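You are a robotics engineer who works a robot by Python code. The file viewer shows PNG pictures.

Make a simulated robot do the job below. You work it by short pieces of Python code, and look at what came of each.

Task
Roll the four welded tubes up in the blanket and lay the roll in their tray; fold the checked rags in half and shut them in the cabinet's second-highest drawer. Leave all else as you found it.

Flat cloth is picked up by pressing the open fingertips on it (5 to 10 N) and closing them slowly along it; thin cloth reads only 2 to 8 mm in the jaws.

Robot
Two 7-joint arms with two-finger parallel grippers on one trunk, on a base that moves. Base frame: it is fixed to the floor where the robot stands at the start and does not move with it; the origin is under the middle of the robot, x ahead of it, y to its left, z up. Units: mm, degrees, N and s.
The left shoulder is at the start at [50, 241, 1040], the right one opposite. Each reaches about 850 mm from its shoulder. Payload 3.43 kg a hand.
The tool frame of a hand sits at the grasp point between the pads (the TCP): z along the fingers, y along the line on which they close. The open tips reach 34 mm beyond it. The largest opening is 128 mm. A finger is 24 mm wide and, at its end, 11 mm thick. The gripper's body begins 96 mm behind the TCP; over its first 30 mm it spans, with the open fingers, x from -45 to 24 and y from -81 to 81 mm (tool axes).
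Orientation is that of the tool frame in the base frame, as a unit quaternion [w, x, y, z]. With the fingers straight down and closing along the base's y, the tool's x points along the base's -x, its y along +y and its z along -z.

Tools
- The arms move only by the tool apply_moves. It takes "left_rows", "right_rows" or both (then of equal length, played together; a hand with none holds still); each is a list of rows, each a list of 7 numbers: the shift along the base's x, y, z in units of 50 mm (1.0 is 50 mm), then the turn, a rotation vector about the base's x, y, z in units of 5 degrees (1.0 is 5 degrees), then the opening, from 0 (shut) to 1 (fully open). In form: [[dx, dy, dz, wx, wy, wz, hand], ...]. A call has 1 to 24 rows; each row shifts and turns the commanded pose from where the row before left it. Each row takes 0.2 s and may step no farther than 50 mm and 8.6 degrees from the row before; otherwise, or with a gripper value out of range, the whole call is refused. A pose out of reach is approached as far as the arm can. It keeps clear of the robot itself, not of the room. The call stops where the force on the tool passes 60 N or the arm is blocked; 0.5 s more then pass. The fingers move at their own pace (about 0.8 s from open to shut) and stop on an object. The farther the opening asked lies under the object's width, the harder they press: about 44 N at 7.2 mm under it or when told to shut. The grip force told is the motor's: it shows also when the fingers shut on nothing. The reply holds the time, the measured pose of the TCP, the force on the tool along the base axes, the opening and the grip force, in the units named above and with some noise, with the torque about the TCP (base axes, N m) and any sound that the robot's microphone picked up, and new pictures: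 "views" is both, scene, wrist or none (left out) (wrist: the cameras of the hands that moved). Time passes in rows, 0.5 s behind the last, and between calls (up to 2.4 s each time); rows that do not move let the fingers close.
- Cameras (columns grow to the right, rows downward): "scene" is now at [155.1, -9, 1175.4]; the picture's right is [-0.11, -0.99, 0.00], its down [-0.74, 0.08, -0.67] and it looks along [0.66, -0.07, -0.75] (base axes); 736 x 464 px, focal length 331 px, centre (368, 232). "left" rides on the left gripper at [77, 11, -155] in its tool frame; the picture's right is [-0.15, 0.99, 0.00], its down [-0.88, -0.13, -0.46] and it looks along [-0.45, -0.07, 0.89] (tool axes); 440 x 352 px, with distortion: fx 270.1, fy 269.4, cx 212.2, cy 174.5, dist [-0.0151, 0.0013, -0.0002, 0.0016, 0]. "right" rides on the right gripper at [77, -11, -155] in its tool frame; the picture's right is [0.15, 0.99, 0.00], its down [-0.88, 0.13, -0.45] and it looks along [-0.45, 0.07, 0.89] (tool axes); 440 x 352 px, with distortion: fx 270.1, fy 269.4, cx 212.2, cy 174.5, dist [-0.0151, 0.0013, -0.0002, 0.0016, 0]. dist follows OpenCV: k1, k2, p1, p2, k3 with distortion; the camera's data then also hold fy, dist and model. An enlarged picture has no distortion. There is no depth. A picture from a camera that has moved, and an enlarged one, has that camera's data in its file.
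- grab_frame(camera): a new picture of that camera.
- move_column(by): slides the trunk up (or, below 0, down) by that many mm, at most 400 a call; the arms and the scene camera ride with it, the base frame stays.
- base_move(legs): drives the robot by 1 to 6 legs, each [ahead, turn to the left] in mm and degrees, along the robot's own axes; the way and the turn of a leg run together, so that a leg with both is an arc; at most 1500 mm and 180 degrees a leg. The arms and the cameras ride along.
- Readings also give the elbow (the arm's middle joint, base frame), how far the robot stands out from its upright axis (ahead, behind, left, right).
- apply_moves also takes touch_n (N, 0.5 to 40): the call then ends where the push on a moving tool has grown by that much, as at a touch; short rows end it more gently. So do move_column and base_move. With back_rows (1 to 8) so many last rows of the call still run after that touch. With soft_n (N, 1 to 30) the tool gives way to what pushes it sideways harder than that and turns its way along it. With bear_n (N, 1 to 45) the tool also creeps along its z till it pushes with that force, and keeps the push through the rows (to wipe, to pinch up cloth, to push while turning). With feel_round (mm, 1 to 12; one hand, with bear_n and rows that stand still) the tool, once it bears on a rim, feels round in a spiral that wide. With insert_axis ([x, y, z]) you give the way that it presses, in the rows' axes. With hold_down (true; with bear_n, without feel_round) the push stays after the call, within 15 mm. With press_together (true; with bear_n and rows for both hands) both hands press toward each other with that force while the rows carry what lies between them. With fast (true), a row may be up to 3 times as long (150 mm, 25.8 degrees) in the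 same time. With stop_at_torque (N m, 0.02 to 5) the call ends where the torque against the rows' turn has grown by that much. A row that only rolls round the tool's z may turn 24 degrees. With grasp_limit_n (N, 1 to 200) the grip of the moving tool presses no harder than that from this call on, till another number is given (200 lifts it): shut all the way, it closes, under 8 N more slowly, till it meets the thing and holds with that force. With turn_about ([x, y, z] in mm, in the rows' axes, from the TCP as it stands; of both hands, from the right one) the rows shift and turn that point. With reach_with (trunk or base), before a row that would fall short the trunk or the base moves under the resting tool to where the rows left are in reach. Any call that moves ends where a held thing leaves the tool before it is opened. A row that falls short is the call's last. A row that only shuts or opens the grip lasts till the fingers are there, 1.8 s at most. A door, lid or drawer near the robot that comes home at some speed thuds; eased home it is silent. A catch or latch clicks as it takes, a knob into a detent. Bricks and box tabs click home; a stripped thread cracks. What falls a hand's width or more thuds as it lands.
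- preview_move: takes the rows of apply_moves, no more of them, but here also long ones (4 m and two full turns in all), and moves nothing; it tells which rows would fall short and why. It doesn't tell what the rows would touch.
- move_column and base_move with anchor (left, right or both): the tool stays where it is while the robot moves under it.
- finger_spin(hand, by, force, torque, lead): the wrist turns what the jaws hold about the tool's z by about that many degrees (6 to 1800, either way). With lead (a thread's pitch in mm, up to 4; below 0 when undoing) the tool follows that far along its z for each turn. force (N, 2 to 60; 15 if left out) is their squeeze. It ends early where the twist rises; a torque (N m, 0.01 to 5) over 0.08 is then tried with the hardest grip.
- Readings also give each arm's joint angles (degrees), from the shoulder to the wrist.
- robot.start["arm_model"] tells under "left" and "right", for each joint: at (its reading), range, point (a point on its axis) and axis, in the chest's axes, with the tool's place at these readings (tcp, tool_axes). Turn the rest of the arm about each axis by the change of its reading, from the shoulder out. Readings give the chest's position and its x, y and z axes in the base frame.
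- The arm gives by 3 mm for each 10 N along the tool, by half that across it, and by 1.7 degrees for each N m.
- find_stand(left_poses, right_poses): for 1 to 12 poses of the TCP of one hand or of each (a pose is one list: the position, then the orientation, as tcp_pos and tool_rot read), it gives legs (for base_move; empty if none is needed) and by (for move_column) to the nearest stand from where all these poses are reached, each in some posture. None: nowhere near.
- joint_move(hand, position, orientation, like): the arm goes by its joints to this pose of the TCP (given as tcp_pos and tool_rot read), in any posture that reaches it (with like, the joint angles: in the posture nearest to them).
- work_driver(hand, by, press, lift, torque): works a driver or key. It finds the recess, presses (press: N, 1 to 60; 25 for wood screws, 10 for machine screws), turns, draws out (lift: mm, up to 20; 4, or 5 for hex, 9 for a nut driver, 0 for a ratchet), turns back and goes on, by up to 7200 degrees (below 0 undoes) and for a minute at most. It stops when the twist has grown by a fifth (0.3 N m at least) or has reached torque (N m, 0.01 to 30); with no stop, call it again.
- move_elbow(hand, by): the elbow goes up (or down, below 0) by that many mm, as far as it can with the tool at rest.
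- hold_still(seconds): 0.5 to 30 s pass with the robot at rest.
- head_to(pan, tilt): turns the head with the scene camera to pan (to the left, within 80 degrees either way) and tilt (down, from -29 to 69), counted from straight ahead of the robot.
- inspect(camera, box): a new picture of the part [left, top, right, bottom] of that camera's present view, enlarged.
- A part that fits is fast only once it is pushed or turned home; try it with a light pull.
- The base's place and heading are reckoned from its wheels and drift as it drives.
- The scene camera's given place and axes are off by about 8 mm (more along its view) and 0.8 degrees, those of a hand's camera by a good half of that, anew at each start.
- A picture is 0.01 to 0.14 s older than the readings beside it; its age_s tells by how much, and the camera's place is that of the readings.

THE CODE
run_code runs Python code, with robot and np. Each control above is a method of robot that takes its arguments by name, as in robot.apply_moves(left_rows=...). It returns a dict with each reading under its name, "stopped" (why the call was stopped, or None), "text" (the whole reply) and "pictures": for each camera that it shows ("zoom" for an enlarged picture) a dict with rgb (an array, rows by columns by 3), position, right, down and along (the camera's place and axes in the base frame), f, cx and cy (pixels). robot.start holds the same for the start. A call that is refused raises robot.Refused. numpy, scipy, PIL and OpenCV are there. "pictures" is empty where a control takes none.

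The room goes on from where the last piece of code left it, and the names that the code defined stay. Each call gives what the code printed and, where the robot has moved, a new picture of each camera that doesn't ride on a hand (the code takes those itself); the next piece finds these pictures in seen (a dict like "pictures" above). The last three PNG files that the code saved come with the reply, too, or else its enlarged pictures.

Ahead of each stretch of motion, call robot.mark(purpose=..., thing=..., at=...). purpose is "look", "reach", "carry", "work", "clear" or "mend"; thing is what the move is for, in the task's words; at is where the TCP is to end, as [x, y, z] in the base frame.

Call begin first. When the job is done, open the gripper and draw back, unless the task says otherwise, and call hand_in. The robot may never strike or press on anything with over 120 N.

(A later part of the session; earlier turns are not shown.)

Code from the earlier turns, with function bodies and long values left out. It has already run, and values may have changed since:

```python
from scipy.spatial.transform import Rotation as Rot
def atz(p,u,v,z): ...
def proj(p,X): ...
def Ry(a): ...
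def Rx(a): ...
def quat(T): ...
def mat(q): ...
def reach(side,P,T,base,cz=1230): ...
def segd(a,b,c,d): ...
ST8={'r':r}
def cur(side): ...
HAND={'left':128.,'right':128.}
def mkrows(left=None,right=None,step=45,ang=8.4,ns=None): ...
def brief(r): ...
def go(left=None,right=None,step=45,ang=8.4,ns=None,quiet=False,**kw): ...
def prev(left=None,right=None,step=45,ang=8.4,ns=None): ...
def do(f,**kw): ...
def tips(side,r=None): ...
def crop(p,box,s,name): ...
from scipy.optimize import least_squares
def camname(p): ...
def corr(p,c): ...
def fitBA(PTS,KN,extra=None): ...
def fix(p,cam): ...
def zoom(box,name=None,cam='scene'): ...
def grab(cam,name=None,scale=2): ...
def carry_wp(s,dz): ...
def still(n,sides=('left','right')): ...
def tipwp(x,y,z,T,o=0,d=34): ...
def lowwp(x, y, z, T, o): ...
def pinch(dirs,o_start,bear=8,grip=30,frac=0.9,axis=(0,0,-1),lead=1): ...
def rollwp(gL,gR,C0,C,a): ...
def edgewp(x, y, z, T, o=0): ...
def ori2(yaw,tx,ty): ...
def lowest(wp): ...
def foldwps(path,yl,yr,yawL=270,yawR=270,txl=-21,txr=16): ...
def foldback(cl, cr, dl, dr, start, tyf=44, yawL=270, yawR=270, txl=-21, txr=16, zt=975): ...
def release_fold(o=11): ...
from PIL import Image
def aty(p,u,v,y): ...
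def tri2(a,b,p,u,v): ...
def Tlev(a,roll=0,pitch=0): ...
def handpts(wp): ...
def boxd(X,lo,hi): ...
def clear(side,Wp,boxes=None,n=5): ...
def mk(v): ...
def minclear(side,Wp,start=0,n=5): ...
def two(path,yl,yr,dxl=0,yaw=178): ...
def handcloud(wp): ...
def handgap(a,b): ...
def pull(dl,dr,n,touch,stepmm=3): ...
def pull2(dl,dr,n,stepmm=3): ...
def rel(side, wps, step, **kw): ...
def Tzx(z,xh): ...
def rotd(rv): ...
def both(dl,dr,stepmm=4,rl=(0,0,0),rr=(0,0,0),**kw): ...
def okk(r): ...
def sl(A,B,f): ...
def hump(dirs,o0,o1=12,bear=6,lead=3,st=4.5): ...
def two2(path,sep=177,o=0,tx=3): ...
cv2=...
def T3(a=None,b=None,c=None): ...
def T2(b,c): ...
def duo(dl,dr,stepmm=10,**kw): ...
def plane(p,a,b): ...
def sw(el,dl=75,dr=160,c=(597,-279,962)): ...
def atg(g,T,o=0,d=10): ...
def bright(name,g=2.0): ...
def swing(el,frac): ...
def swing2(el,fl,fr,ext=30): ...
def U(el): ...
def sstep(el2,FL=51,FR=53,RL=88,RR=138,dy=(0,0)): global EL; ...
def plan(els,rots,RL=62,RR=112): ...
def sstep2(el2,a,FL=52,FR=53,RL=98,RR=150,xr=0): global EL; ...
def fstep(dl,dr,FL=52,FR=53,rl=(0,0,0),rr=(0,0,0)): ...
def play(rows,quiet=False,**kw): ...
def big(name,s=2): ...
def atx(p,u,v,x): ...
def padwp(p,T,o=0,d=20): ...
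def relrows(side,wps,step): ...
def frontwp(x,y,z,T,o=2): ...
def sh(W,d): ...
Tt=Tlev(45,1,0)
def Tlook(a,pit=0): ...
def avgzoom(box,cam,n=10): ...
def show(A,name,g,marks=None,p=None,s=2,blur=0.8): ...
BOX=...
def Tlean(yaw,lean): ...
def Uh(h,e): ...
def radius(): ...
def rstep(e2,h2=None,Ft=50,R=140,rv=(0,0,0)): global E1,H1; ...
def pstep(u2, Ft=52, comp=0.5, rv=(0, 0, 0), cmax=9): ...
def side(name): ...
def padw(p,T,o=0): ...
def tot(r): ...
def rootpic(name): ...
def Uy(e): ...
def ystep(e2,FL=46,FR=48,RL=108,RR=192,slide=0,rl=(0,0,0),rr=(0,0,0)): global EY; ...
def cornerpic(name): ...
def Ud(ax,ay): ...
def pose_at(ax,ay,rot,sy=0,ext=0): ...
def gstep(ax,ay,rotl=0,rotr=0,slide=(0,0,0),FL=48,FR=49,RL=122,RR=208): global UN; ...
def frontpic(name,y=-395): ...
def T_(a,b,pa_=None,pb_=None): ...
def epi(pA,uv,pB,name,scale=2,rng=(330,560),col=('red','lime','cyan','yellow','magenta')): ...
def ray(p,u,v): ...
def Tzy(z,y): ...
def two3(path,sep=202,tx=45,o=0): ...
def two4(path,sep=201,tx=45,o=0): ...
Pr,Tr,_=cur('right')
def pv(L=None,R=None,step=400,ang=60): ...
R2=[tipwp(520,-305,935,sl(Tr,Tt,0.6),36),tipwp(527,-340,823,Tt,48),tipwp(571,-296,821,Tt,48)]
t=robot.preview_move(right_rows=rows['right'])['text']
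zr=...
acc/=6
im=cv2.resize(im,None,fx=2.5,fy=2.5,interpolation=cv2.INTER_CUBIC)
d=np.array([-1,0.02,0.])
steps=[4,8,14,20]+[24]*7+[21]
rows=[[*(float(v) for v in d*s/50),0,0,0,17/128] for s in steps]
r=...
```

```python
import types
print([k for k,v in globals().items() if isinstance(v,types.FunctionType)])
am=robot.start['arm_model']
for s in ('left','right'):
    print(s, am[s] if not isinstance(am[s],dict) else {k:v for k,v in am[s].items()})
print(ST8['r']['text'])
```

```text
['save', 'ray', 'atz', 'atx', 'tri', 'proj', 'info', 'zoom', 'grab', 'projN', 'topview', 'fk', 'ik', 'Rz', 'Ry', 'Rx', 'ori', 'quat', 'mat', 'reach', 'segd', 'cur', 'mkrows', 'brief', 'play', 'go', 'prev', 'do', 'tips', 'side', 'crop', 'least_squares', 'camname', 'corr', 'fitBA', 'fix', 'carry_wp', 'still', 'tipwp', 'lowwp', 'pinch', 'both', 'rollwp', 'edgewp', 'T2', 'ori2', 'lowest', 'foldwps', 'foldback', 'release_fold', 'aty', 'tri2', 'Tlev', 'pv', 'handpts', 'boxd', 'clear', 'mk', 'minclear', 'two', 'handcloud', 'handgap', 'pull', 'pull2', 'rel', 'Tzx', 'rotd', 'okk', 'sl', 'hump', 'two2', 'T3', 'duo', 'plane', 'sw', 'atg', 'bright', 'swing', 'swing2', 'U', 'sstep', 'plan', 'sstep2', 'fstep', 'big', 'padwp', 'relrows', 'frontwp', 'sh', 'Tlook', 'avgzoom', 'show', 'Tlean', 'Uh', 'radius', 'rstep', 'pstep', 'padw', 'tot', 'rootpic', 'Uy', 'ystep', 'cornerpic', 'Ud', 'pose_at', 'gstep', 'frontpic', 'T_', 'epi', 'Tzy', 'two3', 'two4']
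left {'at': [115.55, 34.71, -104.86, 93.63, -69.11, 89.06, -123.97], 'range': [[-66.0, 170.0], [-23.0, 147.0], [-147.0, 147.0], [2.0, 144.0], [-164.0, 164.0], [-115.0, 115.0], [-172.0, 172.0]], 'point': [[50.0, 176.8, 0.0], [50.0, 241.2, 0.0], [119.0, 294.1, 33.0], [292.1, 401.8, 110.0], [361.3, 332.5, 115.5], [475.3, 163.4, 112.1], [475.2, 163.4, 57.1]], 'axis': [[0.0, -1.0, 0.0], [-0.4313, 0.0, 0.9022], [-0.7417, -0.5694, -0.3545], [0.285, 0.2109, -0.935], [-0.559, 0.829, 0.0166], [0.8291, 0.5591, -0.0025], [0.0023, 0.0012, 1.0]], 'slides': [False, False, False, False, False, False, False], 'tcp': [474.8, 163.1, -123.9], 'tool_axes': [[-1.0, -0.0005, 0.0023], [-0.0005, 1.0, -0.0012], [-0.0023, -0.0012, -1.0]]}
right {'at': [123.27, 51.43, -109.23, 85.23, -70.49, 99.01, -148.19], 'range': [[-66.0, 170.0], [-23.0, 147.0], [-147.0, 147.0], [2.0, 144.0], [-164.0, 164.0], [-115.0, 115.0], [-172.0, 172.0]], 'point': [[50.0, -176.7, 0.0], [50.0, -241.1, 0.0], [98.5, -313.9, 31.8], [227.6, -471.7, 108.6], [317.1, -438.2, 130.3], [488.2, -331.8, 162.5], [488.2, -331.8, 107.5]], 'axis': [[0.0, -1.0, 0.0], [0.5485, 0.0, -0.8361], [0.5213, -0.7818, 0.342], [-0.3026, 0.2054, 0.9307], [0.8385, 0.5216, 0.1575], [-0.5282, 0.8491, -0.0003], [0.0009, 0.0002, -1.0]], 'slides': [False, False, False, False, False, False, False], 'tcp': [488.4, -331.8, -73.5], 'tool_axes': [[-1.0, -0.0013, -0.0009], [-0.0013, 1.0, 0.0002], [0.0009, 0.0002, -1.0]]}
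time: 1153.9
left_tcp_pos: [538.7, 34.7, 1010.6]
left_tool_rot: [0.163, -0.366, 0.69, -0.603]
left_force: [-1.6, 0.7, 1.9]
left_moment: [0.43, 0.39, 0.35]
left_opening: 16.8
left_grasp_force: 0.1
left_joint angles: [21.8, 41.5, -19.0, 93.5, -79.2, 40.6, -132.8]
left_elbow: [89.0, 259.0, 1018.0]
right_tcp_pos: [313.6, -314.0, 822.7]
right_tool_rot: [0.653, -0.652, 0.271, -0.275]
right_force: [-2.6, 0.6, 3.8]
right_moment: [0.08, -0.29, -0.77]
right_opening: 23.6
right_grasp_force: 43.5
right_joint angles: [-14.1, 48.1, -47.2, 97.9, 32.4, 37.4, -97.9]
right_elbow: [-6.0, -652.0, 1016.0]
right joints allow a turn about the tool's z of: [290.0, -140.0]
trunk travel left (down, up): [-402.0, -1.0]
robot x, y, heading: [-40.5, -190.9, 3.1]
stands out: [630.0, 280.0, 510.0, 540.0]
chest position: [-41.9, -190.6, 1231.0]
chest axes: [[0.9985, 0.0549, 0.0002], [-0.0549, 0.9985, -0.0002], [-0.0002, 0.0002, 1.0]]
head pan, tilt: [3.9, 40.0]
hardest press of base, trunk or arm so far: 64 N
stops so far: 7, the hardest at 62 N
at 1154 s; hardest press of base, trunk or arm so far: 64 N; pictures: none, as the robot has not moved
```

```python
def FK(s,q,ch,CA):
    m=am[s]; R=np.eye(3); t=np.zeros(3); pts=[]
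    for i in range(7):
        p=np.array(m['point'][i]); a=np.array(m['axis'][i]); a=a/np.linalg.norm(a)
        pts.append(R@p+t)
        Ri=Rot.from_rotvec(a*np.radians(q[i]-m['at'][i])).as_matrix()
        t=t+R@(p-Ri@p); R=R@Ri
    P=R@np.array(m['tcp'])+t; T=R@np.array(m['tool_axes']).T
    return ch+CA@P, CA@T, [ch+CA@p for p in pts], pts
r=ST8['r']; ch0=np.array(r['chest position']); CA0=np.array(r['chest axes']).T
for s in ('left','right'):
    P,T,pts,_=FK(s,r[s+'_joint angles'],ch0,CA0); print(P.round(0),pts[3].round(0),np.abs(T-cur(s)[1]).max().round(3))
def IK(s,P,T,q0,ch,CA,q3=None):
    lo,hi=np.array(am[s]['range']).T
    def f(q):
        p,t,_,_=FK(s,q,ch,CA)
        e=np.r_[p-P,np.degrees(Rot.from_matrix(t@T.T).as_rotvec())*3,0.002*(q-q0)]
        return np.r_[e,(q[2]-q3)*3] if q3 is not None else e
    so=least_squares(f,np.clip(q0,lo+.1,hi-.1),bounds=(lo,hi)); return so.x,np.linalg.norm(so.fun[:6])
def family(s,wp,q0,ch,CA,q3s=(-10,-30,-50,-70,-90)):
    for q3 in q3s:
        q,e=IK(s,wp[0],wp[1],np.array(q0,float),ch,CA,q3)
        _,_,pts,loc=FK(s,q,ch,CA)
        print('  ',q.round(0),'err',round(e,1),'elbow(chest)',loc[3].round(0),'wrist',loc[5].round(0))
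for dz in (0,-120,-220):
    ch=ch0+[0,0,dz]; print('== dz',dz)
    print(' left grasp'); family('left',tipwp(588,-45,970,Tlev(-12,1,12)),r['left_joint angles'],ch,CA0)
    print(' left lay'); family('left',tipwp(415,125,775,Tlev(-12,1,50)),r['left_joint angles'],ch,CA0)
    print(' right grasp'); family('right',tipwp(584,-220,970,Tlev(12,1,12)),r['right_joint angles'],ch,CA0)
    print(' right lay'); family('right',tipwp(415,-50,775,Tlev(12,1,50)),r['right_joint angles'],ch,CA0)
```

```text
[ 539.   35. 1011.] [  89.  259. 1018.] 0.001
[ 313. -314.  823.] [  -6. -651. 1016.] 0.001
== dz 0
 left grasp
   [   6.   -0.   -9.  106. -164.   35. -104.] err 8.7 elbow(chest) [ 104.  238. -306.] wrist [ 385.  192. -209.]
   [  17.   25.  -27.  105. -164.   33.  -73.] err 27.8 elbow(chest) [ 149.  365. -267.] wrist [ 400.  217. -194.]
   [  25.   37.  -53.  100.  -51.  -29. -172.] err 37.7 elbow(chest) [ 171.  414. -228.] wrist [ 383.  203. -258.]
   [  41.   42.  -72.  104.  -37.  -41. -172.] err 20.4 elbow(chest) [ 214.  436. -177.] wrist [ 382.  192. -231.]
   [  58.   43.  -90.  107.  -25.  -51. -172.] err 0.5 elbow(chest) [ 253.  440. -126.] wrist [ 382.  180. -205.]
 left lay
   [ -11.   40.  -10.  113. -150.   52.  -81.] err 0.0 elbow(chest) [  23.  437. -240.] wrist [ 306.  335. -249.]
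   [  -2.   57.  -30.  113. -153.   42.  -58.] err 0.0 elbow(chest) [  62.  496. -177.] wrist [ 306.  335. -249.]
   [  13.   65.  -50.  113. -158.   38.  -43.] err 0.0 elbow(chest) [  94.  517. -137.] wrist [ 306.  335. -249.]
   [  29.   69.  -70.  113. -163.   35.  -31.] err 0.0 elbow(chest) [ 118.  524. -109.] wrist [ 306.  335. -249.]
   [  47.   70.  -90.  113. -164.   34.  -24.] err 3.9 elbow(chest) [140. 526. -85.] wrist [ 311.  337. -246.]
 right grasp
   [  1. -21. -10. 106. -11. -32. -99.] err 0.0 elbow(chest) [  75. -129. -289.] wrist [ 362. -104. -205.]
   [   7.    7.  -31.   92.   93.   20. -172.] err 60.2 elbow(chest) [ 104. -267. -305.] wrist [ 364. -116. -299.]
   [  22.   25.  -54.   97.  120.   39. -172.] err 50.1 elbow(chest) [ 169. -356. -263.] wrist [ 364. -128. -276.]
   [  40.   32.  -74.  102.  139.   54. -172.] err 31.0 elbow(chest) [ 229. -387. -208.] wrist [ 363. -121. -242.]
   [  57.   32.  -91.  106.  155.   66. -172.] err 6.7 elbow(chest) [ 279. -389. -149.] wrist [ 362. -107. -211.]
 right lay
   [ -6. -23. -27.  92. -21. -54. -80.] err 45.0 elbow(chest) [  40. -112. -282.] wrist [ 311.   18. -266.]
   [ -3. -23. -36.  88. -34. -61. -64.] err 15.5 elbow(chest) [  53. -109. -281.] wrist [ 298.   64. -254.]
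   [  8. -15. -50.  84. -30. -72. -46.] err 0.0 elbow(chest) [ 106. -144. -290.] wrist [ 292.   89. -249.]
   [ 26.  -5. -70.  84. -13. -79. -26.] err 0.0 elbow(chest) [ 191. -193. -273.] wrist [ 292.   89. -249.]
   [  37.   -1.  -93.   83.  164.   78. -172.] err 47.7 elbow(chest) [ 235. -216. -248.] wrist [ 252.   81. -297.]
== dz -120
 left grasp
   [  19.    4.  -10.  117. -164.   57.  -93.] err 15.8 elbow(chest) [ 171.  259. -286.] wrist [389. 204. -87.]
   [  31.   29.  -30.  117. -164.   55.  -62.] err 18.7 elbow(chest) [ 208.  381. -228.] wrist [393. 204. -71.]
   [  47.   42.  -50.  117. -164.   54.  -41.] err 21.6 elbow(chest) [ 236.  436. -156.] wrist [395. 199. -60.]
   [  56.   49.  -75.  115.  -24.  -44. -172.] err 40.5 elbow(chest) [ 233.  463. -118.] wrist [ 383.  203. -135.]
   [  75.   48.  -93.  117.  -11.  -54. -172.] err 17.7 elbow(chest) [264. 459. -59.] wrist [ 381.  185. -104.]
 left lay
   [  -4.   58.  -10.  128. -139.   62.  -65.] err 0.0 elbow(chest) [  59.  503. -167.] wrist [ 306.  335. -129.]
   [   9.   73.  -30.  128. -140.   52.  -51.] err 0.0 elbow(chest) [ 83. 535. -96.] wrist [ 306.  335. -129.]
   [  26.   78.  -50.  128. -141.   48.  -44.] err 0.0 elbow(chest) [ 97. 541. -65.] wrist [ 306.  335. -129.]
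   [  45.   80.  -70.  128. -143.   45.  -39.] err 0.0 elbow(chest) [105. 543. -46.] wrist [ 306.  335. -129.]
   [  63.   81.  -90.  128. -144.   43.  -36.] err 0.0 elbow(chest) [112. 544. -32.] wrist [ 306.  335. -129.]
 right grasp
   [  12.  -23.  -12.  118.  -13.  -55. -100.] err 4.9 elbow(chest) [ 130. -116. -273.] wrist [ 365. -112.  -86.]
   [ 22.   3. -30. 117. -16. -63. -65.] err 0.0 elbow(chest) [ 185. -249. -280.] wrist [ 362. -104.  -85.]
   [  36.   35.  -59.  111.  136.   43. -172.] err 74.9 elbow(chest) [ 213. -405. -208.] wrist [ 372. -152. -180.]
   [  58.   37.  -79.  116.  159.   63. -172.] err 47.3 elbow(chest) [ 272. -413. -133.] wrist [ 365. -127. -128.]
   [  71.   35.  -93.  116.  164.   72. -172.] err 25.1 elbow(chest) [ 300. -404.  -86.] wrist [ 359. -111. -119.]
 right lay
   [  6. -23. -31. 106. -14. -82. -79.] err 57.0 elbow(chest) [  95. -111. -278.] wrist [ 335.    4. -138.]
   [  7. -23. -40. 103. -25. -84. -68.] err 26.4 elbow(chest) [  99. -108. -276.] wrist [ 311.   49. -132.]
   [ 13. -21. -50.  98. -29. -91. -55.] err 0.0 elbow(chest) [ 129. -118. -274.] wrist [ 292.   89. -129.]
   [ 38.  -6. -70.  98.  -1. -98. -27.] err 0.0 elbow(chest) [ 246. -189. -235.] wrist [ 292.   89. -129.]
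   [  44.    0.  -92.  100.  164.   92. -172.] err 73.6 elbow(chest) [ 264. -222. -224.] wrist [ 232.   77. -209.]
== dz -220
 left grasp
   [  36.    5.  -11.  120. -164.   75.  -86.] err 14.3 elbow(chest) [ 246.  266. -240.] wrist [388. 202.  17.]
   [  45.   25.  -30.  120. -164.   71.  -59.] err 4.3 elbow(chest) [ 262.  365. -190.] wrist [384. 185.  18.]
   [  59.   39.  -50.  120. -164.   66.  -38.] err 0.0 elbow(chest) [ 271.  424. -119.] wrist [382. 180.  15.]
   [  75.   46.  -70.  120. -163.   62.  -22.] err 0.0 elbow(chest) [273. 452. -51.] wrist [382. 180.  15.]
   [  92.   48.  -95.  121.    4.  -58. -172.] err 28.9 elbow(chest) [271. 459.   6.] wrist [377. 179. -14.]
 left lay
   [  11.   71.  -10.  134. -123.   70.  -58.] err 0.0 elbow(chest) [  90.  532. -100.] wrist [306. 335. -29.]
   [  27.   81.  -30.  134. -122.   61.  -51.] err 0.0 elbow(chest) [ 92. 546. -45.] wrist [306. 335. -29.]
   [  45.   84.  -50.  134. -121.   57.  -49.] err 0.0 elbow(chest) [ 93. 548. -25.] wrist [306. 335. -29.]
   [  64.   85.  -70.  134. -121.   55.  -48.] err 0.0 elbow(chest) [ 94. 548. -14.] wrist [306. 335. -29.]
   [  83.   85.  -90.  134. -121.   54.  -46.] err 0.0 elbow(chest) [ 95. 548.  -5.] wrist [306. 335. -29.]
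 right grasp
   [ 29. -23. -12. 120. -15. -74. -96.] err 6.7 elbow(chest) [ 205. -116. -238.] wrist [ 366. -115.   16.]
   [ 39.   3. -30. 120.  -9. -80. -66.] err 0.0 elbow(chest) [ 259. -246. -230.] wrist [ 362. -104.   15.]
   [  57.   40.  -66.  120.  162.   55. -172.] err 83.8 elbow(chest) [ 264. -427. -127.] wrist [ 370. -153.  -68.]
   [  70.   38.  -79.  120.  164.   67. -172.] err 62.2 elbow(chest) [ 292. -416.  -86.] wrist [ 364. -125.  -60.]
   [  80.   37.  -92.  120.  164.   73. -172.] err 51.7 elbow(chest) [ 306. -411.  -47.] wrist [ 359. -116.  -65.]
 right lay
   [  26.  -23.  -32.  109.   -5. -106.  -70.] err 62.4 elbow(chest) [ 187. -110. -246.] wrist [352.   2. -22.]
   [  26.  -23.  -42.  107.  -14. -107.  -63.] err 32.0 elbow(chest) [ 188. -108. -244.] wrist [323.  45. -23.]
   [  29.  -23.  -51.  104.  -20. -109.  -54.] err 2.1 elbow(chest) [ 196. -106. -239.] wrist [294.  86. -29.]
   [  46.   -5.  -83.  107.  164.  103. -172.] err 102.8 elbow(chest) [ 272. -194. -212.] wrist [ 229.   89. -120.]
   [  51.   -2.  -91.  110.  164.  102. -172.] err 97.9 elbow(chest) [ 289. -211. -196.] wrist [ 216.   75. -142.]
at 1154 s; hardest press of base, trunk or arm so far: 64 N; pictures: none, as the robot has not moved
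```

```python
def carry(TL0,TR0,path,sep,o=0,dxl=0):
    L=[];R=[]
    for x,yc,z,th in path:
        L.append(tipwp(x+dxl,yc+sep/2,z,Ry(th)@TL0,o)); R.append(tipwp(x,yc-sep/2,z,Ry(th)@TR0,o))
    return L,R
Pl,Tl,_=cur('left')
for yl,yr,pit in [(-18,12,8),(-20,15,8),(-22,18,8),(-18,12,3),(-20,20,3)]:
    TL=Tlev(yl,1,pit); TR=Tlev(yr,1,pit)
    hold=(Pl,Tl,16)
    La=[hold,hold,hold,tipwp(542,-12,985,sl(Tl,TL,0.5),30),tipwp(545,-35,967,TL,36),tipwp(585,-47,967,TL,36)]
    Ra=[tipwp(241,-289,822,Tt,17),tipwp(212,-318,822,Tt,44),tipwp(250,-310,950,sl(Tt,TR,0.2),40),tipwp(420,-255,975,sl(Tt,TR,0.7),36),tipwp(545,-228,967,TR,36),tipwp(582,-220,967,TR,36)]
    Lc,Rc=carry(TL,TR,[(560,-133,1000,8),(500,-120,1005,25),(470,-50,990,38),(500,35,900,48),(535,35,872,48),(480,35,815,44),(432,35,778,40)],173,dxl=3)
    rows=mkrows(La+Lc,Ra+Rc,step=400,ang=60)
    print(yl,yr,pit,robot.preview_move(left_rows=rows['left'],right_rows=rows['right'])['text'])
print((Ry(40)@TL)[:,2])
```

```text
-18 12 8 right hand would fall short: row 7, 8, 9, 10, 11, 12, 13 (row 7: joint 5, 7 at its end (1 is at the shoulder); short by 9.0 mm and 2.0 degrees; another posture of the arm reaches the last pose; with reach_with the robot looks for a place from which the rows are in reach)
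-20 15 8 every row is in reach
-22 18 8 right hand would fall short: row 7, 8, 9, 10, 11, 12, 13 (row 7: joint 5, 7 at its end (1 is at the shoulder); short by 6.0 mm and 1.0 degrees; another posture of the arm reaches the last pose; with reach_with the robot looks for a place from which the rows are in reach)
-18 12 3 right hand would fall short: row 8, 9, 10, 11, 12, 13 (row 8: joint 5, 7 at its end (1 is at the shoulder); short by 47.0 mm and 13.0 degrees; another posture of the arm reaches the last pose; with reach_with the robot looks for a place from which the rows are in reach)
-20 20 3 every row is in reach
[ 0.685 -0.342 -0.643]
at 1154 s; hardest press of base, trunk or arm so far: 64 N; pictures: scene
```

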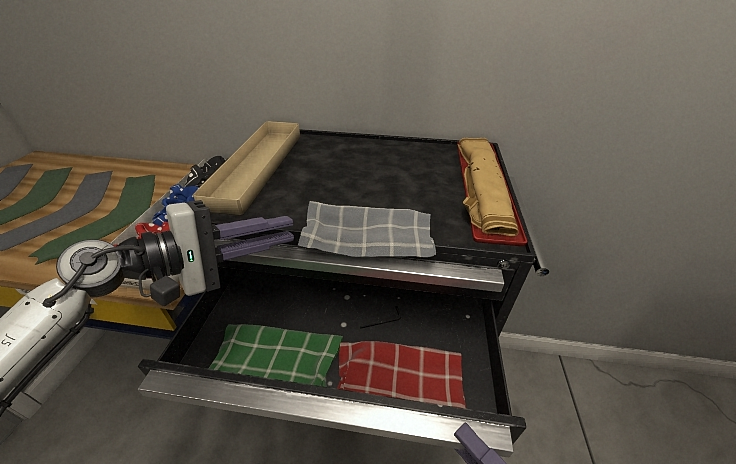

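```python
d=np.array([-1,0.02,0.])
rows=[[*(float(v) for v in d*19/50),0,0,0,17/128] for s in range(5)]
robot.mark(purpose='work',thing="cabinet's second-highest drawer",at=[218,-312,822])
r=play({'right':rows},touch_n=14)
print(r['right_elbow'])
p=grab('scene','s.png')
```

```text
t=1158.1 stop=None
 L P=[538.8, 34.9, 1010.6] z=[ 0.67 -0.71 -0.22] x=[-0.68 -0.7   0.22] F=[-1.3, 0.6, 2.3] open=16.8 grip=0.0 q=[21, 41, -19, 93, -79, 40, -132]
 R P=[218.6, -311.7, 822.8] z=[0.71 0.71 0.  ] x=[ 0.71 -0.71  0.01] F=[2.4, 1.6, 5.4] open=23.6 grip=43.7 q=[-27, 49, -47, 102, 32, 44, -107]
 base [-40.4, -190.9, 3.2] chest z 1231
 >> right joints allow a turn about the tool's z of: [60.0, -60.0]
 >> hardest press of base, trunk or arm so far: 64 N
 >> stops so far: 7, the hardest at 62 N
[-52.0, -660.0, 1038.0]
at 1158 s; hardest press of base, trunk or arm so far: 64 N; pictures: scene, s.png
```

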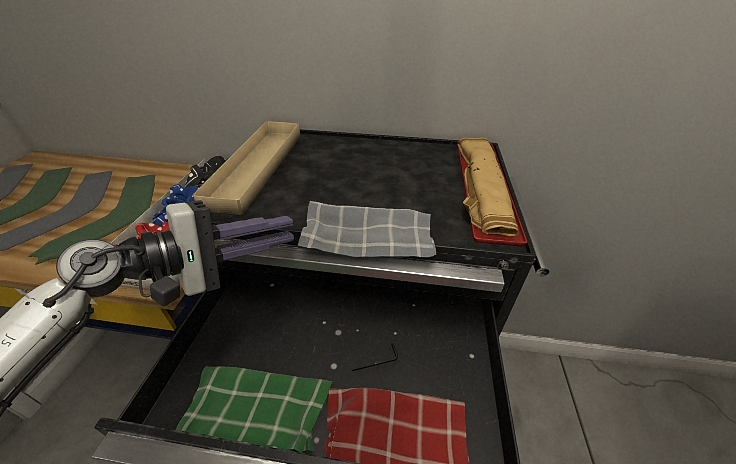

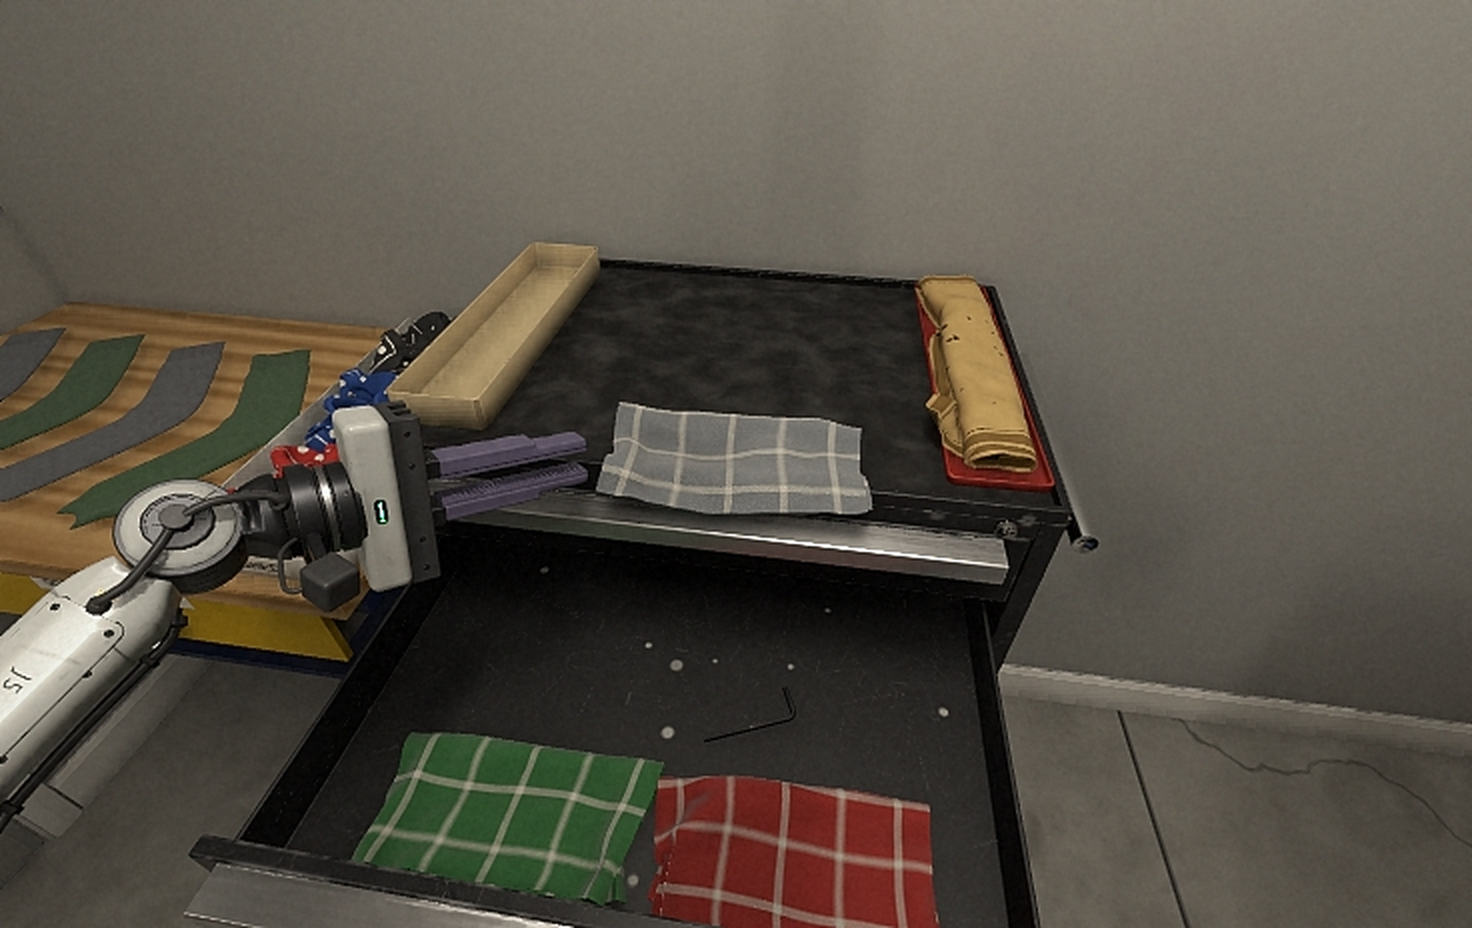

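```python
BOX['dr']=([222,-388,745],[590,225,836])
for (u,v) in [(408,734),(487,736),(662,762),(705,741),(405,600),(300,830)]: print(atz(p,u/2,v/2,768).round(0),atz(p,u/2,v/2,760).round(0))
Pr,Tr,_=cur('right'); Pl,Tl,_=cur('left')
def appr(yl,yr,pit,ymid=-262,zmid=975,fm=0.7):
    TL=Tlev(yl,1,pit); TR=Tlev(yr,1,pit)
    hold=(Pl,Tl,16)
    La=[hold,hold,hold,tipwp(542,-10,985,sl(Tl,TL,0.6),30),tipwp(545,-34,969,TL,36)]
    Ra=[(Pr,Tr,44),(Pr-46*Tr[:,2],Tr,46),tipwp(222,-315,945,sl(Tr,TR,0.1),42),tipwp(410,ymid,zmid,sl(Tr,TR,fm),38),tipwp(545,-230,969,TR,36)]
    return TL,TR,La,Ra
for yl,yr,pit in [(-18,12,6),(-18,15,6),(-20,15,6),(-20,18,6),(-18,10,6)]:
  for fm in (0.5,0.8):
    TL,TR,La,Ra=appr(yl,yr,pit,fm=fm)
    Lg=[tipwp(585,-47,969,TL,36)]; Rg=[tipwp(582,-220,969,TR,36)]
    Lc,Rc=carry(TL,TR,[(560,-133,1000,8),(500,-120,1005,25),(470,-50,990,38),(500,35,900,48),(535,35,872,48),(432,35,778,40)],173,dxl=3)
    n=len(mkrows(La,Ra,step=[45,24,45,45,40])['left'])
    rows=mkrows(La+Lg+Lc,Ra+Rg+Rc,step=[45,24,45,45,40]+[400]*7,ang=8.4*5)
    print(yl,yr,pit,fm,n,len(rows['left']),robot.preview_move(left_rows=rows['left'],right_rows=rows['right'])['text'][:160])
clear('right',Ra+Rg); clear('left',La[3:]+Lg)
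```

```text
[411. 167. 768.] [414. 171. 760.]
[418.  92. 768.] [422.  95. 760.]
[415. -78. 768.] [419. -76. 760.]
[ 440. -114.  768.] [ 444. -113.  760.]
[560. 248. 768.] [565. 254. 760.]
[319. 215. 768.] [321. 220. 760.]
-18 12 6 0.5 15 22 every row is in reach
-18 12 6 0.8 15 22 every row is in reach
-18 15 6 0.5 15 22 every row is in reach
-18 15 6 0.8 15 22 every row is in reach
-20 15 6 0.5 15 22 every row is in reach
-20 15 6 0.8 15 22 every row is in reach
-20 18 6 0.5 15 22 every row is in reach
-20 18 6 0.8 15 22 right hand would fall short: row 18, 19, 20, 21, 22 (row 18: joint 5, 7 at its end (1 is at the shoulder); short by 56.0 mm and 16.0 degrees; another posture of
-18 10 6 0.5 15 22 every row is in reach
-18 10 6 0.8 15 22 right hand would fall short: row 18, 19, 20, 21, 22 (row 18: joint 5, 7 at its end (1 is at the shoulder); short by 59.0 mm and 17.0 degrees; another posture of
[ 243. -288.  823.] {'dr': (0, 55)}
[ 210. -320.  823.] {'dr': (0, 62)}
[ 222. -315.  945.] {'dr': (1, 89)}
[ 410. -262.  975.] {'dr': (76, 51)}
[ 545. -230.  969.] {'cab': (40, 171), 'h': (12, 137)}
[ 582. -220.  969.] {'cab': (3, 134), 'h': (5, 100)}
[542. -10. 985.] {'cab': (26, 76), 'h': (30, 70)}
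[545. -34. 969.] {'cab': (38, 128), 'h': (11, 103)}
[585. -47. 969.] {'cab': (0, 106), 'h': (5, 77)}
at 1158 s; hardest press of base, trunk or arm so far: 64 N; pictures: scene
```

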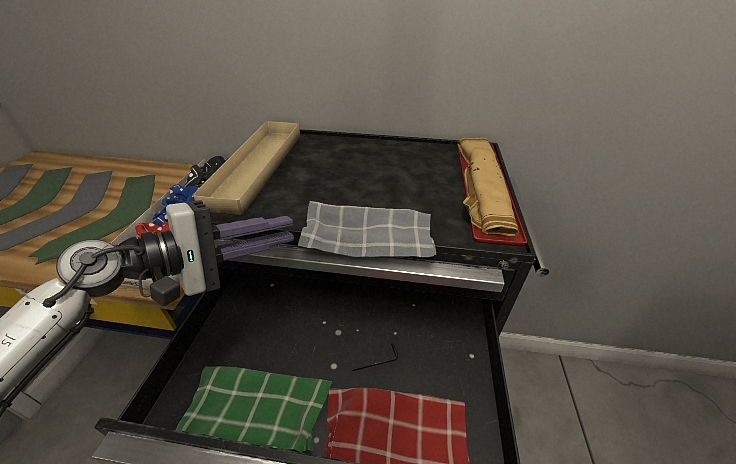

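```python
TL=Tlev(-18,1,6); TR=Tlev(13,1,6)
hold=(Pl,Tl,16)
La=[hold,hold,hold,tipwp(541,-10,985,sl(Tl,TL,0.6),30),tipwp(543,-34,969,TL,36)]
Ra=[(Pr,Tr,44),(Pr-50*Tr[:,2],Tr,46),tipwp(212,-318,945,sl(Tr,TR,0.1),42),tipwp(410,-262,975,sl(Tr,TR,0.5),38),tipwp(543,-230,969,TR,36)]
rowsA=mkrows(La,Ra,step=[45,25,45,45,34],ns=[2,0,0,0,0])
Lg=[tipwp(585,-47,969,TL,36)]; Rg=[tipwp(582,-220,969,TR,36)]
Lc,Rc=carry(TL,TR,[(560,-133,1000,8),(500,-120,1005,25),(470,-50,990,38),(500,35,900,48),(535,35,872,48),(432,35,778,40)],173,dxl=3)
rows=mkrows(La+Lg+Lc,Ra+Rg+Rc,step=[45,25,45,45,34]+[400]*7,ang=42,ns=[2]+[0]*11)
print(len(rowsA['left']),len(rows['left']))
t=robot.preview_move(left_rows=rows['left'],right_rows=rows['right'])['text']; print(t)
t2=robot.preview_move(left_rows=rowsA['left'],right_rows=rowsA['right'])['text']; print(t2)
clear('right',Ra)
if 'every row' in t and 'every row' in t2:
    robot.mark(purpose='clear',thing="cabinet's second-highest drawer",at=[float(v) for v in Ra[1][0]])
    r=play({s:rowsA[s][:4] for s in rowsA},True); print(r['stopped'],r['right_opening'],r['right_force'])
    if not r['stopped']:
        robot.mark(purpose='reach',thing='grey checked rag',at=[float(v) for v in Rg[0][0]])
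        r=play({s:rowsA[s][4:] for s in rowsA})
        print(r['left_elbow'],r['right_elbow'])
        zs=zoom([275,165,455,280],'z.png'); pl=grab('left','l.png'); pr=grab('right','r.png')
```

```text
17 24
right hand would fall short: row 20, 21, 22, 23, 24 (row 20: joint 5, 7 at its end (1 is at the shoulder); short by 59.0 mm and 17.0 degrees; another posture of the arm reaches the last pose; with reach_with the robot looks for a place from which the rows are in reach)
every row is in reach
[ 243. -288.  823.] {'dr': (0, 55)}
[ 207. -323.  823.] {'dr': (0, 63)}
[ 212. -318.  945.] {'dr': (5, 98)}
[ 410. -262.  975.] {'dr': (76, 49)}
[ 543. -230.  969.] {'cab': (41, 171), 'h': (13, 137)}
at 1158 s; hardest press of base, trunk or arm so far: 64 N; pictures: scene
```

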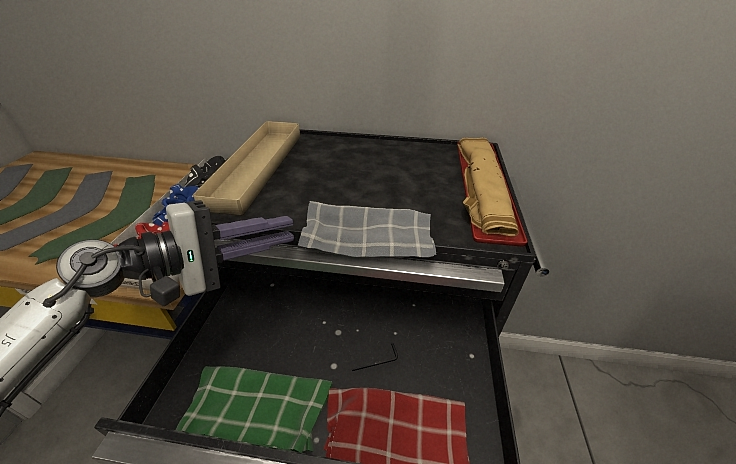

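```python
r=ST8['r']; ch=np.array(r['chest position']); CA=np.array(r['chest axes']).T
q=np.array(r['right_joint angles'],float)
for q3 in (-40,-50,-60):
    qq=q.copy(); print('q3',q3)
    for w in Ra[1:]+Rg:
        qq,e=IK('right',w[0],w[1],qq,ch,CA,q3); print('  ',qq.round(0),round(e,1),'bend',(qq[5]*np.cos(np.radians(qq[4]))).round(0),(qq[5]*np.sin(np.radians(qq[4]))).round(0))
    qf,e=IK('right',Ra[-1][0],Ra[-1][1],np.array([20,25,-50,105,-30,-35,-50.]),ch,CA,q3); print('  flipped',qf.round(0),e)
```

```text
q3 -40
   [ -38.   51.  -40.  101.   25.   51. -102.] 0.0 bend 46.0 22.0
   [ -48.   71.  -40.  130.   52.   50. -128.] 0.0 bend 31.0 39.0
   [ -11.   46.  -40.  129.  108.   26. -172.] 10.2 bend -8.0 25.0
   [   6.   20.  -42.  102.  102.   30. -172.] 40.8 bend -6.0 30.0
   [  13.   16.  -42.   94.  104.   29. -172.] 39.6 bend -7.0 28.0
  flipped [  7.  17. -40. 112. -42. -41. -32.] 8.879768342177041e-05
q3 -50
   [ -31.   55.  -50.  101.   34.   54. -109.] 0.0 bend 45.0 30.0
   [ -39.   73.  -50.  130.   55.   53. -131.] 0.0 bend 30.0 43.0
   [  -3.   51.  -50.  130.  112.   34. -172.] 5.8 bend -13.0 32.0
   [  14.   27.  -52.  104.  113.   40. -172.] 35.9 bend -15.0 37.0
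   [  20.   23.  -52.   96.  114.   38. -172.] 34.4 bend -16.0 34.0
  flipped [ 15.  24. -50. 112. -43. -48. -21.] 9.560033717050645e-05
q3 -60
   [ -24.   58.  -60.  101.   40.   57. -113.] 0.0 bend 43.0 37.0
   [ -30.   75.  -60.  130.   58.   55. -133.] 0.0 bend 29.0 47.0
   [   6.   54.  -60.  131.  115.   41. -172.] 1.6 bend -18.0 37.0
   [  23.   32.  -62.  106.  121.   48. -172.] 29.1 bend -25.0 41.0
   [  28.   28.  -62.   99.  124.   46. -172.] 27.3 bend -25.0 38.0
  flipped [ 23.  29. -60. 112. -43. -54. -13.] 9.504781434499716e-05
at 1158 s; hardest press of base, trunk or arm so far: 64 N; pictures: none, as the robot has not moved
```

```python
w0=tipwp(215,-320,960,Tt,38); w1=tipwp(535,-231,972,TR,38)
q0,e=IK('right',w0[0],w0[1],q,ch,CA,-50); print(q0.round(0),e)
for q3 in (-40,-50,-60):
  q1,e=IK('right',w1[0],w1[1],np.array([15,24,-50,112,-43,-48,-21.]),ch,CA,q3); print(q1.round(0),e)
  for f in np.linspace(0,1,11):
    P,T,pts,loc=FK('right',q0+(q1-q0)*f,ch,CA); F,H=handpts((P,T,38))
    print('  ',round(f,1),(P+34*T[:,2]).round(0),T[:,2].round(2),{nm:(round(boxd(F,*b)),round(boxd(H,*b))) for nm,b in BOX.items() if min(boxd(F,*b),boxd(H,*b))<70},loc[3].round(0),loc[5].round(0))
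```

```text
[ -38.   79.  -50.  132.   55.   53. -128.] 0.00015976982794796803
[  6.  18. -40. 113. -42. -41. -33.] 2.6492828137896108e-05
   0.0 [ 215. -320.  960.] [ 0.71  0.71 -0.  ] {} [  14. -542.  -68.] [  48. -324. -271.]
   0.1 [ 208. -279.  956.] [0.61 0.79 0.03] {} [   2. -532.  -97.] [  69. -307. -284.]
   0.2 [ 208. -245.  945.] [0.52 0.85 0.03] {'dr': (72, 67)} [  -5. -519. -127.] [  92. -289. -295.]
   0.3 [ 218. -216.  927.] [ 0.47  0.88 -0.01] {'dr': (54, 47)} [  -6. -503. -157.] [ 117. -270. -301.]
   0.4 [ 241. -194.  907.] [ 0.46  0.88 -0.07] {'dr': (36, 21)} [  -3. -484. -186.] [ 144. -250. -304.]
   0.5 [ 277. -179.  890.] [ 0.5   0.86 -0.14] {'dr': (20, 0)} [   5. -462. -213.] [ 173. -230. -303.]
   0.6 [ 325. -172.  881.] [ 0.57  0.8  -0.19] {'dr': (13, 0)} [  17. -438. -238.] [ 201. -208. -298.]
   0.7 [ 381. -174.  884.] [ 0.68  0.7  -0.22] {'dr': (17, 0)} [  33. -412. -259.] [ 230. -186. -288.]
   0.8 [ 439. -185.  900.] [ 0.79  0.57 -0.21] {'dr': (33, 9)} [  53. -383. -276.] [ 258. -164. -273.]
   0.9 [ 492. -204.  930.] [ 0.89  0.41 -0.17] {'h': (55, 164), 'dr': (61, 34)} [  75. -353. -289.] [ 285. -141. -254.]
   1.0 [ 535. -231.  972.] [ 0.97  0.22 -0.1 ] {'cab': (49, 179), 'h': (20, 145), 'dr': (101, 69)} [  98. -322. -296.] [ 309. -118. -231.]
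[ 14.  25. -50. 113. -44. -49. -22.] 2.8984505935244054e-06
   0.0 [ 215. -320.  960.] [ 0.71  0.71 -0.  ] {} [  14. -542.  -68.] [  48. -324. -271.]
   0.1 [ 204. -278.  952.] [0.59 0.8  0.02] {} [   5. -534.  -94.] [  69. -309. -284.]
   0.2 [ 200. -243.  935.] [ 0.49  0.87 -0.01] {'dr': (67, 72)} [   2. -523. -122.] [  92. -293. -294.]
   0.3 [ 206. -216.  911.] [ 0.43  0.9  -0.07] {'dr': (44, 50)} [   3. -509. -150.] [ 117. -275. -301.]
   0.4 [ 227. -196.  885.] [ 0.41  0.9  -0.16] {'dr': (16, 34)} [  10. -493. -177.] [ 144. -256. -304.]
   0.5 [ 263. -184.  863.] [ 0.44  0.86 -0.24] {'dr': (0, 4)} [  21. -475. -202.] [ 173. -236. -303.]
   0.6 [ 313. -179.  851.] [ 0.53  0.79 -0.3 ] {'dr': (0, 0)} [  37. -455. -225.] [ 202. -214. -298.]
   0.7 [ 372. -182.  854.] [ 0.64  0.69 -0.33] {'dr': (0, 0)} [  57. -433. -244.] [ 231. -192. -288.]
   0.8 [ 433. -192.  876.] [ 0.77  0.56 -0.3 ] {'dr': (10, 0)} [  80. -409. -260.] [ 259. -168. -274.]
   0.9 [ 490. -209.  916.] [ 0.89  0.4  -0.22] {'h': (53, 167), 'dr': (49, 27)} [ 105. -384. -270.] [ 285. -143. -255.]
   1.0 [ 535. -231.  972.] [ 0.97  0.22 -0.1 ] {'cab': (49, 179), 'h': (20, 145), 'dr': (101, 69)} [ 133. -357. -276.] [ 309. -118. -231.]
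[ 22.  30. -60. 113. -43. -55. -13.] 1.355512671833532e-05
   0.0 [ 215. -320.  960.] [ 0.71  0.71 -0.  ] {} [  14. -542.  -68.] [  48. -324. -271.]
   0.1 [ 201. -277.  948.] [0.58 0.81 0.  ] {} [   8. -535.  -93.] [  69. -310. -284.]
   0.2 [ 193. -242.  926.] [ 0.47  0.88 -0.04] {'dr': (63, 73)} [   7. -525. -119.] [  92. -295. -294.]
   0.3 [ 197. -216.  898.] [ 0.39  0.91 -0.12] {'dr': (36, 43)} [  11. -513. -145.] [ 117. -278. -300.]
   0.4 [ 216. -198.  867.] [ 0.37  0.9  -0.22] {'dr': (1, 24)} [  21. -499. -170.] [ 144. -260. -304.]
   0.5 [ 252. -188.  842.] [ 0.4   0.86 -0.32] {'dr': (0, 16)} [  36. -483. -194.] [ 173. -239. -303.]
   0.6 [ 304. -186.  828.] [ 0.49  0.78 -0.39] {'dr': (0, 0)} [  55. -466. -214.] [ 202. -218. -298.]
   0.7 [ 365. -189.  832.] [ 0.61  0.68 -0.41] {'dr': (0, 0)} [  79. -447. -231.] [ 231. -194. -288.]
   0.8 [ 430. -199.  857.] [ 0.75  0.54 -0.37] {'dr': (0, 0)} [ 105. -426. -243.] [ 259. -170. -274.]
   0.9 [ 489. -213.  905.] [ 0.88  0.39 -0.27] {'h': (51, 165), 'dr': (39, 22)} [ 134. -404. -251.] [ 286. -145. -255.]
   1.0 [ 535. -231.  972.] [ 0.97  0.22 -0.1 ] {'cab': (49, 179), 'h': (20, 145), 'dr': (101, 69)} [ 165. -381. -253.] [ 309. -118. -231.]
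at 1158 s; hardest press of base, trunk or arm so far: 64 N; pictures: none, as the robot has not moved
```

```python
Rc2=[Rc[1],Rc[3],Rc[5]]
res={}
for ym in (-340,-300):
  for yw in (25,32,40):
    for pt in (8,18):
        Rx_=[(Pr-50*Tr[:,2],Tr,46),tipwp(212,-322,950,Tt,42),tipwp(470,ym,990,Tlev(yw,1,pt),38),tipwp(543,-230,969,TR,36)]
        rows=mkrows(None,Rx_+Rg+Rc2,step=[25,45,45,34]+[400]*4,ang=42)
        t=robot.preview_move(right_rows=rows['right'])['text']; print(ym,yw,pt,len(rows['right']),t[:90])
```

```text
-340 25 8 20 right hand would fall short: row 18, 19, 20 (row 18: joint 5, 7 at its end (1 is at the sh
-340 25 18 20 right hand would fall short: row 18, 19, 20 (row 18: joint 5, 7 at its end (1 is at the sh
-340 32 8 20 right hand would fall short: row 18, 19, 20 (row 18: joint 5, 7 at its end (1 is at the sh
-340 32 18 20 right hand would fall short: row 18, 19, 20 (row 18: joint 5, 7 at its end (1 is at the sh
-340 40 8 20 every row is in reach
-340 40 18 20 right hand would fall short: row 18, 19, 20 (row 18: joint 5, 7 at its end (1 is at the sh
-300 25 8 19 right hand would fall short: row 17, 18, 19 (row 17: joint 5, 7 at its end (1 is at the sh
-300 25 18 19 right hand would fall short: row 17, 18, 19 (row 17: joint 5, 7 at its end (1 is at the sh
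-300 32 8 19 right hand would fall short: row 17, 18, 19 (row 17: joint 5, 7 at its end (1 is at the sh
-300 32 18 19 right hand would fall short: row 17, 18, 19 (row 17: joint 5, 7 at its end (1 is at the sh
-300 40 8 19 every row is in reach
-300 40 18 19 right hand would fall short: row 17, 18, 19 (row 17: joint 5, 7 at its end (1 is at the sh
at 1158 s; hardest press of base, trunk or arm so far: 64 N; pictures: scene
```

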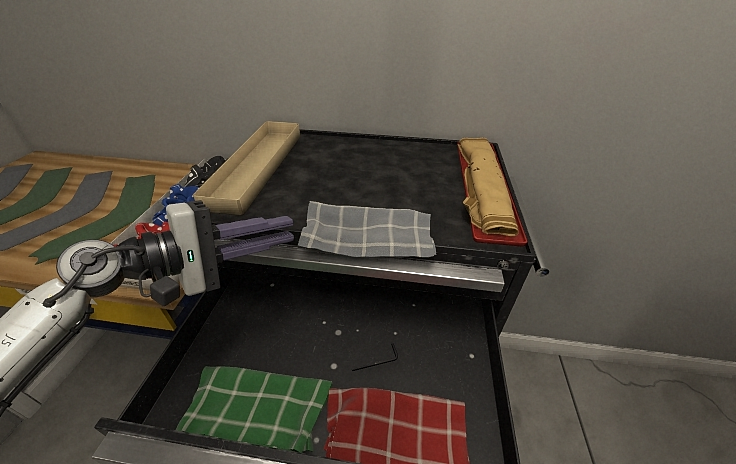

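```python
for xm,ym in ((470,-300),(500,-275),(440,-290)):
  for yw in (40,45,50):
    for pt in (3,8,13):
        Rx_=[(Pr-50*Tr[:,2],Tr,46),tipwp(212,-322,950,Tt,42),tipwp(xm,ym,988,Tlev(yw,1,pt),38),tipwp(543,-230,969,TR,36)]
        rows=mkrows(None,Rx_+Rg+Rc2,step=[25,45,45,20]+[400]*4,ang=42)
        t=robot.preview_move(right_rows=rows['right'])['text']; print(xm,ym,yw,pt,len(rows['right']),t[:50])
```

```text
470 -300 40 3 21 every row is in reach
470 -300 40 8 21 every row is in reach
470 -300 40 13 21 right hand would fall short: row 19, 20, 21 (row 1
470 -300 45 3 21 every row is in reach
470 -300 45 8 21 every row is in reach
470 -300 45 13 21 every row is in reach
470 -300 50 3 21 every row is in reach
470 -300 50 8 21 every row is in reach
470 -300 50 13 21 every row is in reach
500 -275 40 3 20 every row is in reach
500 -275 40 8 20 every row is in reach
500 -275 40 13 20 right hand would fall short: row 18, 19, 20 (row 1
500 -275 45 3 20 every row is in reach
500 -275 45 8 20 every row is in reach
500 -275 45 13 20 every row is in reach
500 -275 50 3 20 every row is in reach
500 -275 50 8 20 every row is in reach
500 -275 50 13 20 every row is in reach
440 -290 40 3 22 every row is in reach
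440 -290 40 8 22 right hand would fall short: row 20, 21, 22 (row 2
440 -290 40 13 22 right hand would fall short: row 20, 21, 22 (row 2
440 -290 45 3 22 every row is in reach
440 -290 45 8 22 every row is in reach
440 -290 45 13 22 right hand would fall short: row 20, 21, 22 (row 2
440 -290 50 3 22 every row is in reach
440 -290 50 8 22 every row is in reach
440 -290 50 13 22 every row is in reach
at 1158 s; hardest press of base, trunk or arm so far: 64 N; pictures: scene
```

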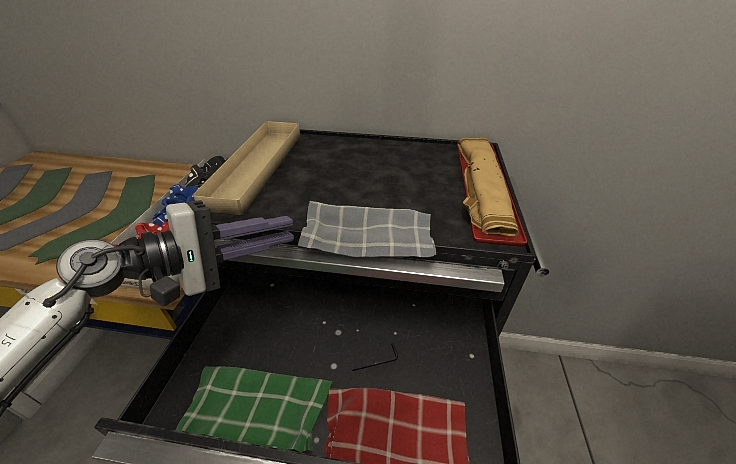

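```python
La=[hold,hold,hold,tipwp(541,-10,985,sl(Tl,TL,0.6),30),tipwp(541,-34,970,TL,36)]
Ra=[(Pr,Tr,44),(Pr-50*Tr[:,2],Tr,46),tipwp(212,-322,950,Tt,42),tipwp(490,-282,986,Tlev(48,1,4),38),tipwp(541,-231,970,TR,36)]
rowsA=mkrows(La,Ra,step=[45,25,45,45,16],ns=[2,0,0,0,0])
print(len(rowsA['left']))
t2=robot.preview_move(left_rows=rowsA['left'],right_rows=rowsA['right'])['text']; print(t2)
clear('right',Ra)
if 'every row' in t2:
    robot.mark(purpose='clear',thing="cabinet's second-highest drawer",at=[float(v) for v in Ra[1][0]])
    r=play({s:rowsA[s][:4] for s in rowsA},True); print(r['stopped'],r['right_opening'],r['right_force'])
    if not r['stopped']:
        robot.mark(purpose='reach',thing='grey checked rag',at=[float(v) for v in Rg[0][0]])
        r=play({s:rowsA[s][4:] for s in rowsA})
        print(r['left_elbow'],r['right_elbow'])
        zs=zoom([275,165,455,280],'z.png'); pl=grab('left','l.png'); pr=grab('right','r.png')
```

```text
20
every row is in reach
[ 243. -288.  823.] {'dr': (0, 55)}
[ 207. -323.  823.] {'dr': (0, 63)}
[ 212. -322.  950.] {'dr': (5, 96)}
[ 490. -282.  986.] {'h': (59, 136), 'dr': (80, 56)}
[ 541. -231.  970.] {'cab': (43, 144), 'h': (15, 137)}
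None 44.4 [-1.3, -0.7, 0.4]
t=1165.9 stop=None
 L P=[508.5, -23.2, 973.9] z=[ 0.95 -0.3  -0.1 ] x=[-0.31 -0.95  0.  ] F=[-1.1, 0.5, 2.6] open=35.4 grip=0.1 q=[-2, 9, -10, 112, -154, 24, -105]
 R P=[506.2, -241.3, 971.0] z=[ 0.97  0.23 -0.11] x=[ 0.23 -0.97 -0.01] F=[-0.8, -0.1, -0.3] open=35.4 grip=0.0 q=[-2, 3, -26, 112, -33, -29, -55]
 base [-40.4, -190.8, 3.2] chest z 1231
 >> left joints allow a turn about the tool's z of: [80.0, -40.0]
 >> right joints allow a turn about the tool's z of: [0.0, -220.0]
 >> hardest press of base, trunk or arm so far: 64 N
 >> stops so far: 7, the hardest at 62 N
[-2.0, 102.0, 924.0] [25.0, -440.0, 921.0]
at 1166 s; hardest press of base, trunk or arm so far: 64 N; pictures: scene, z.png, l.png, r.png
```

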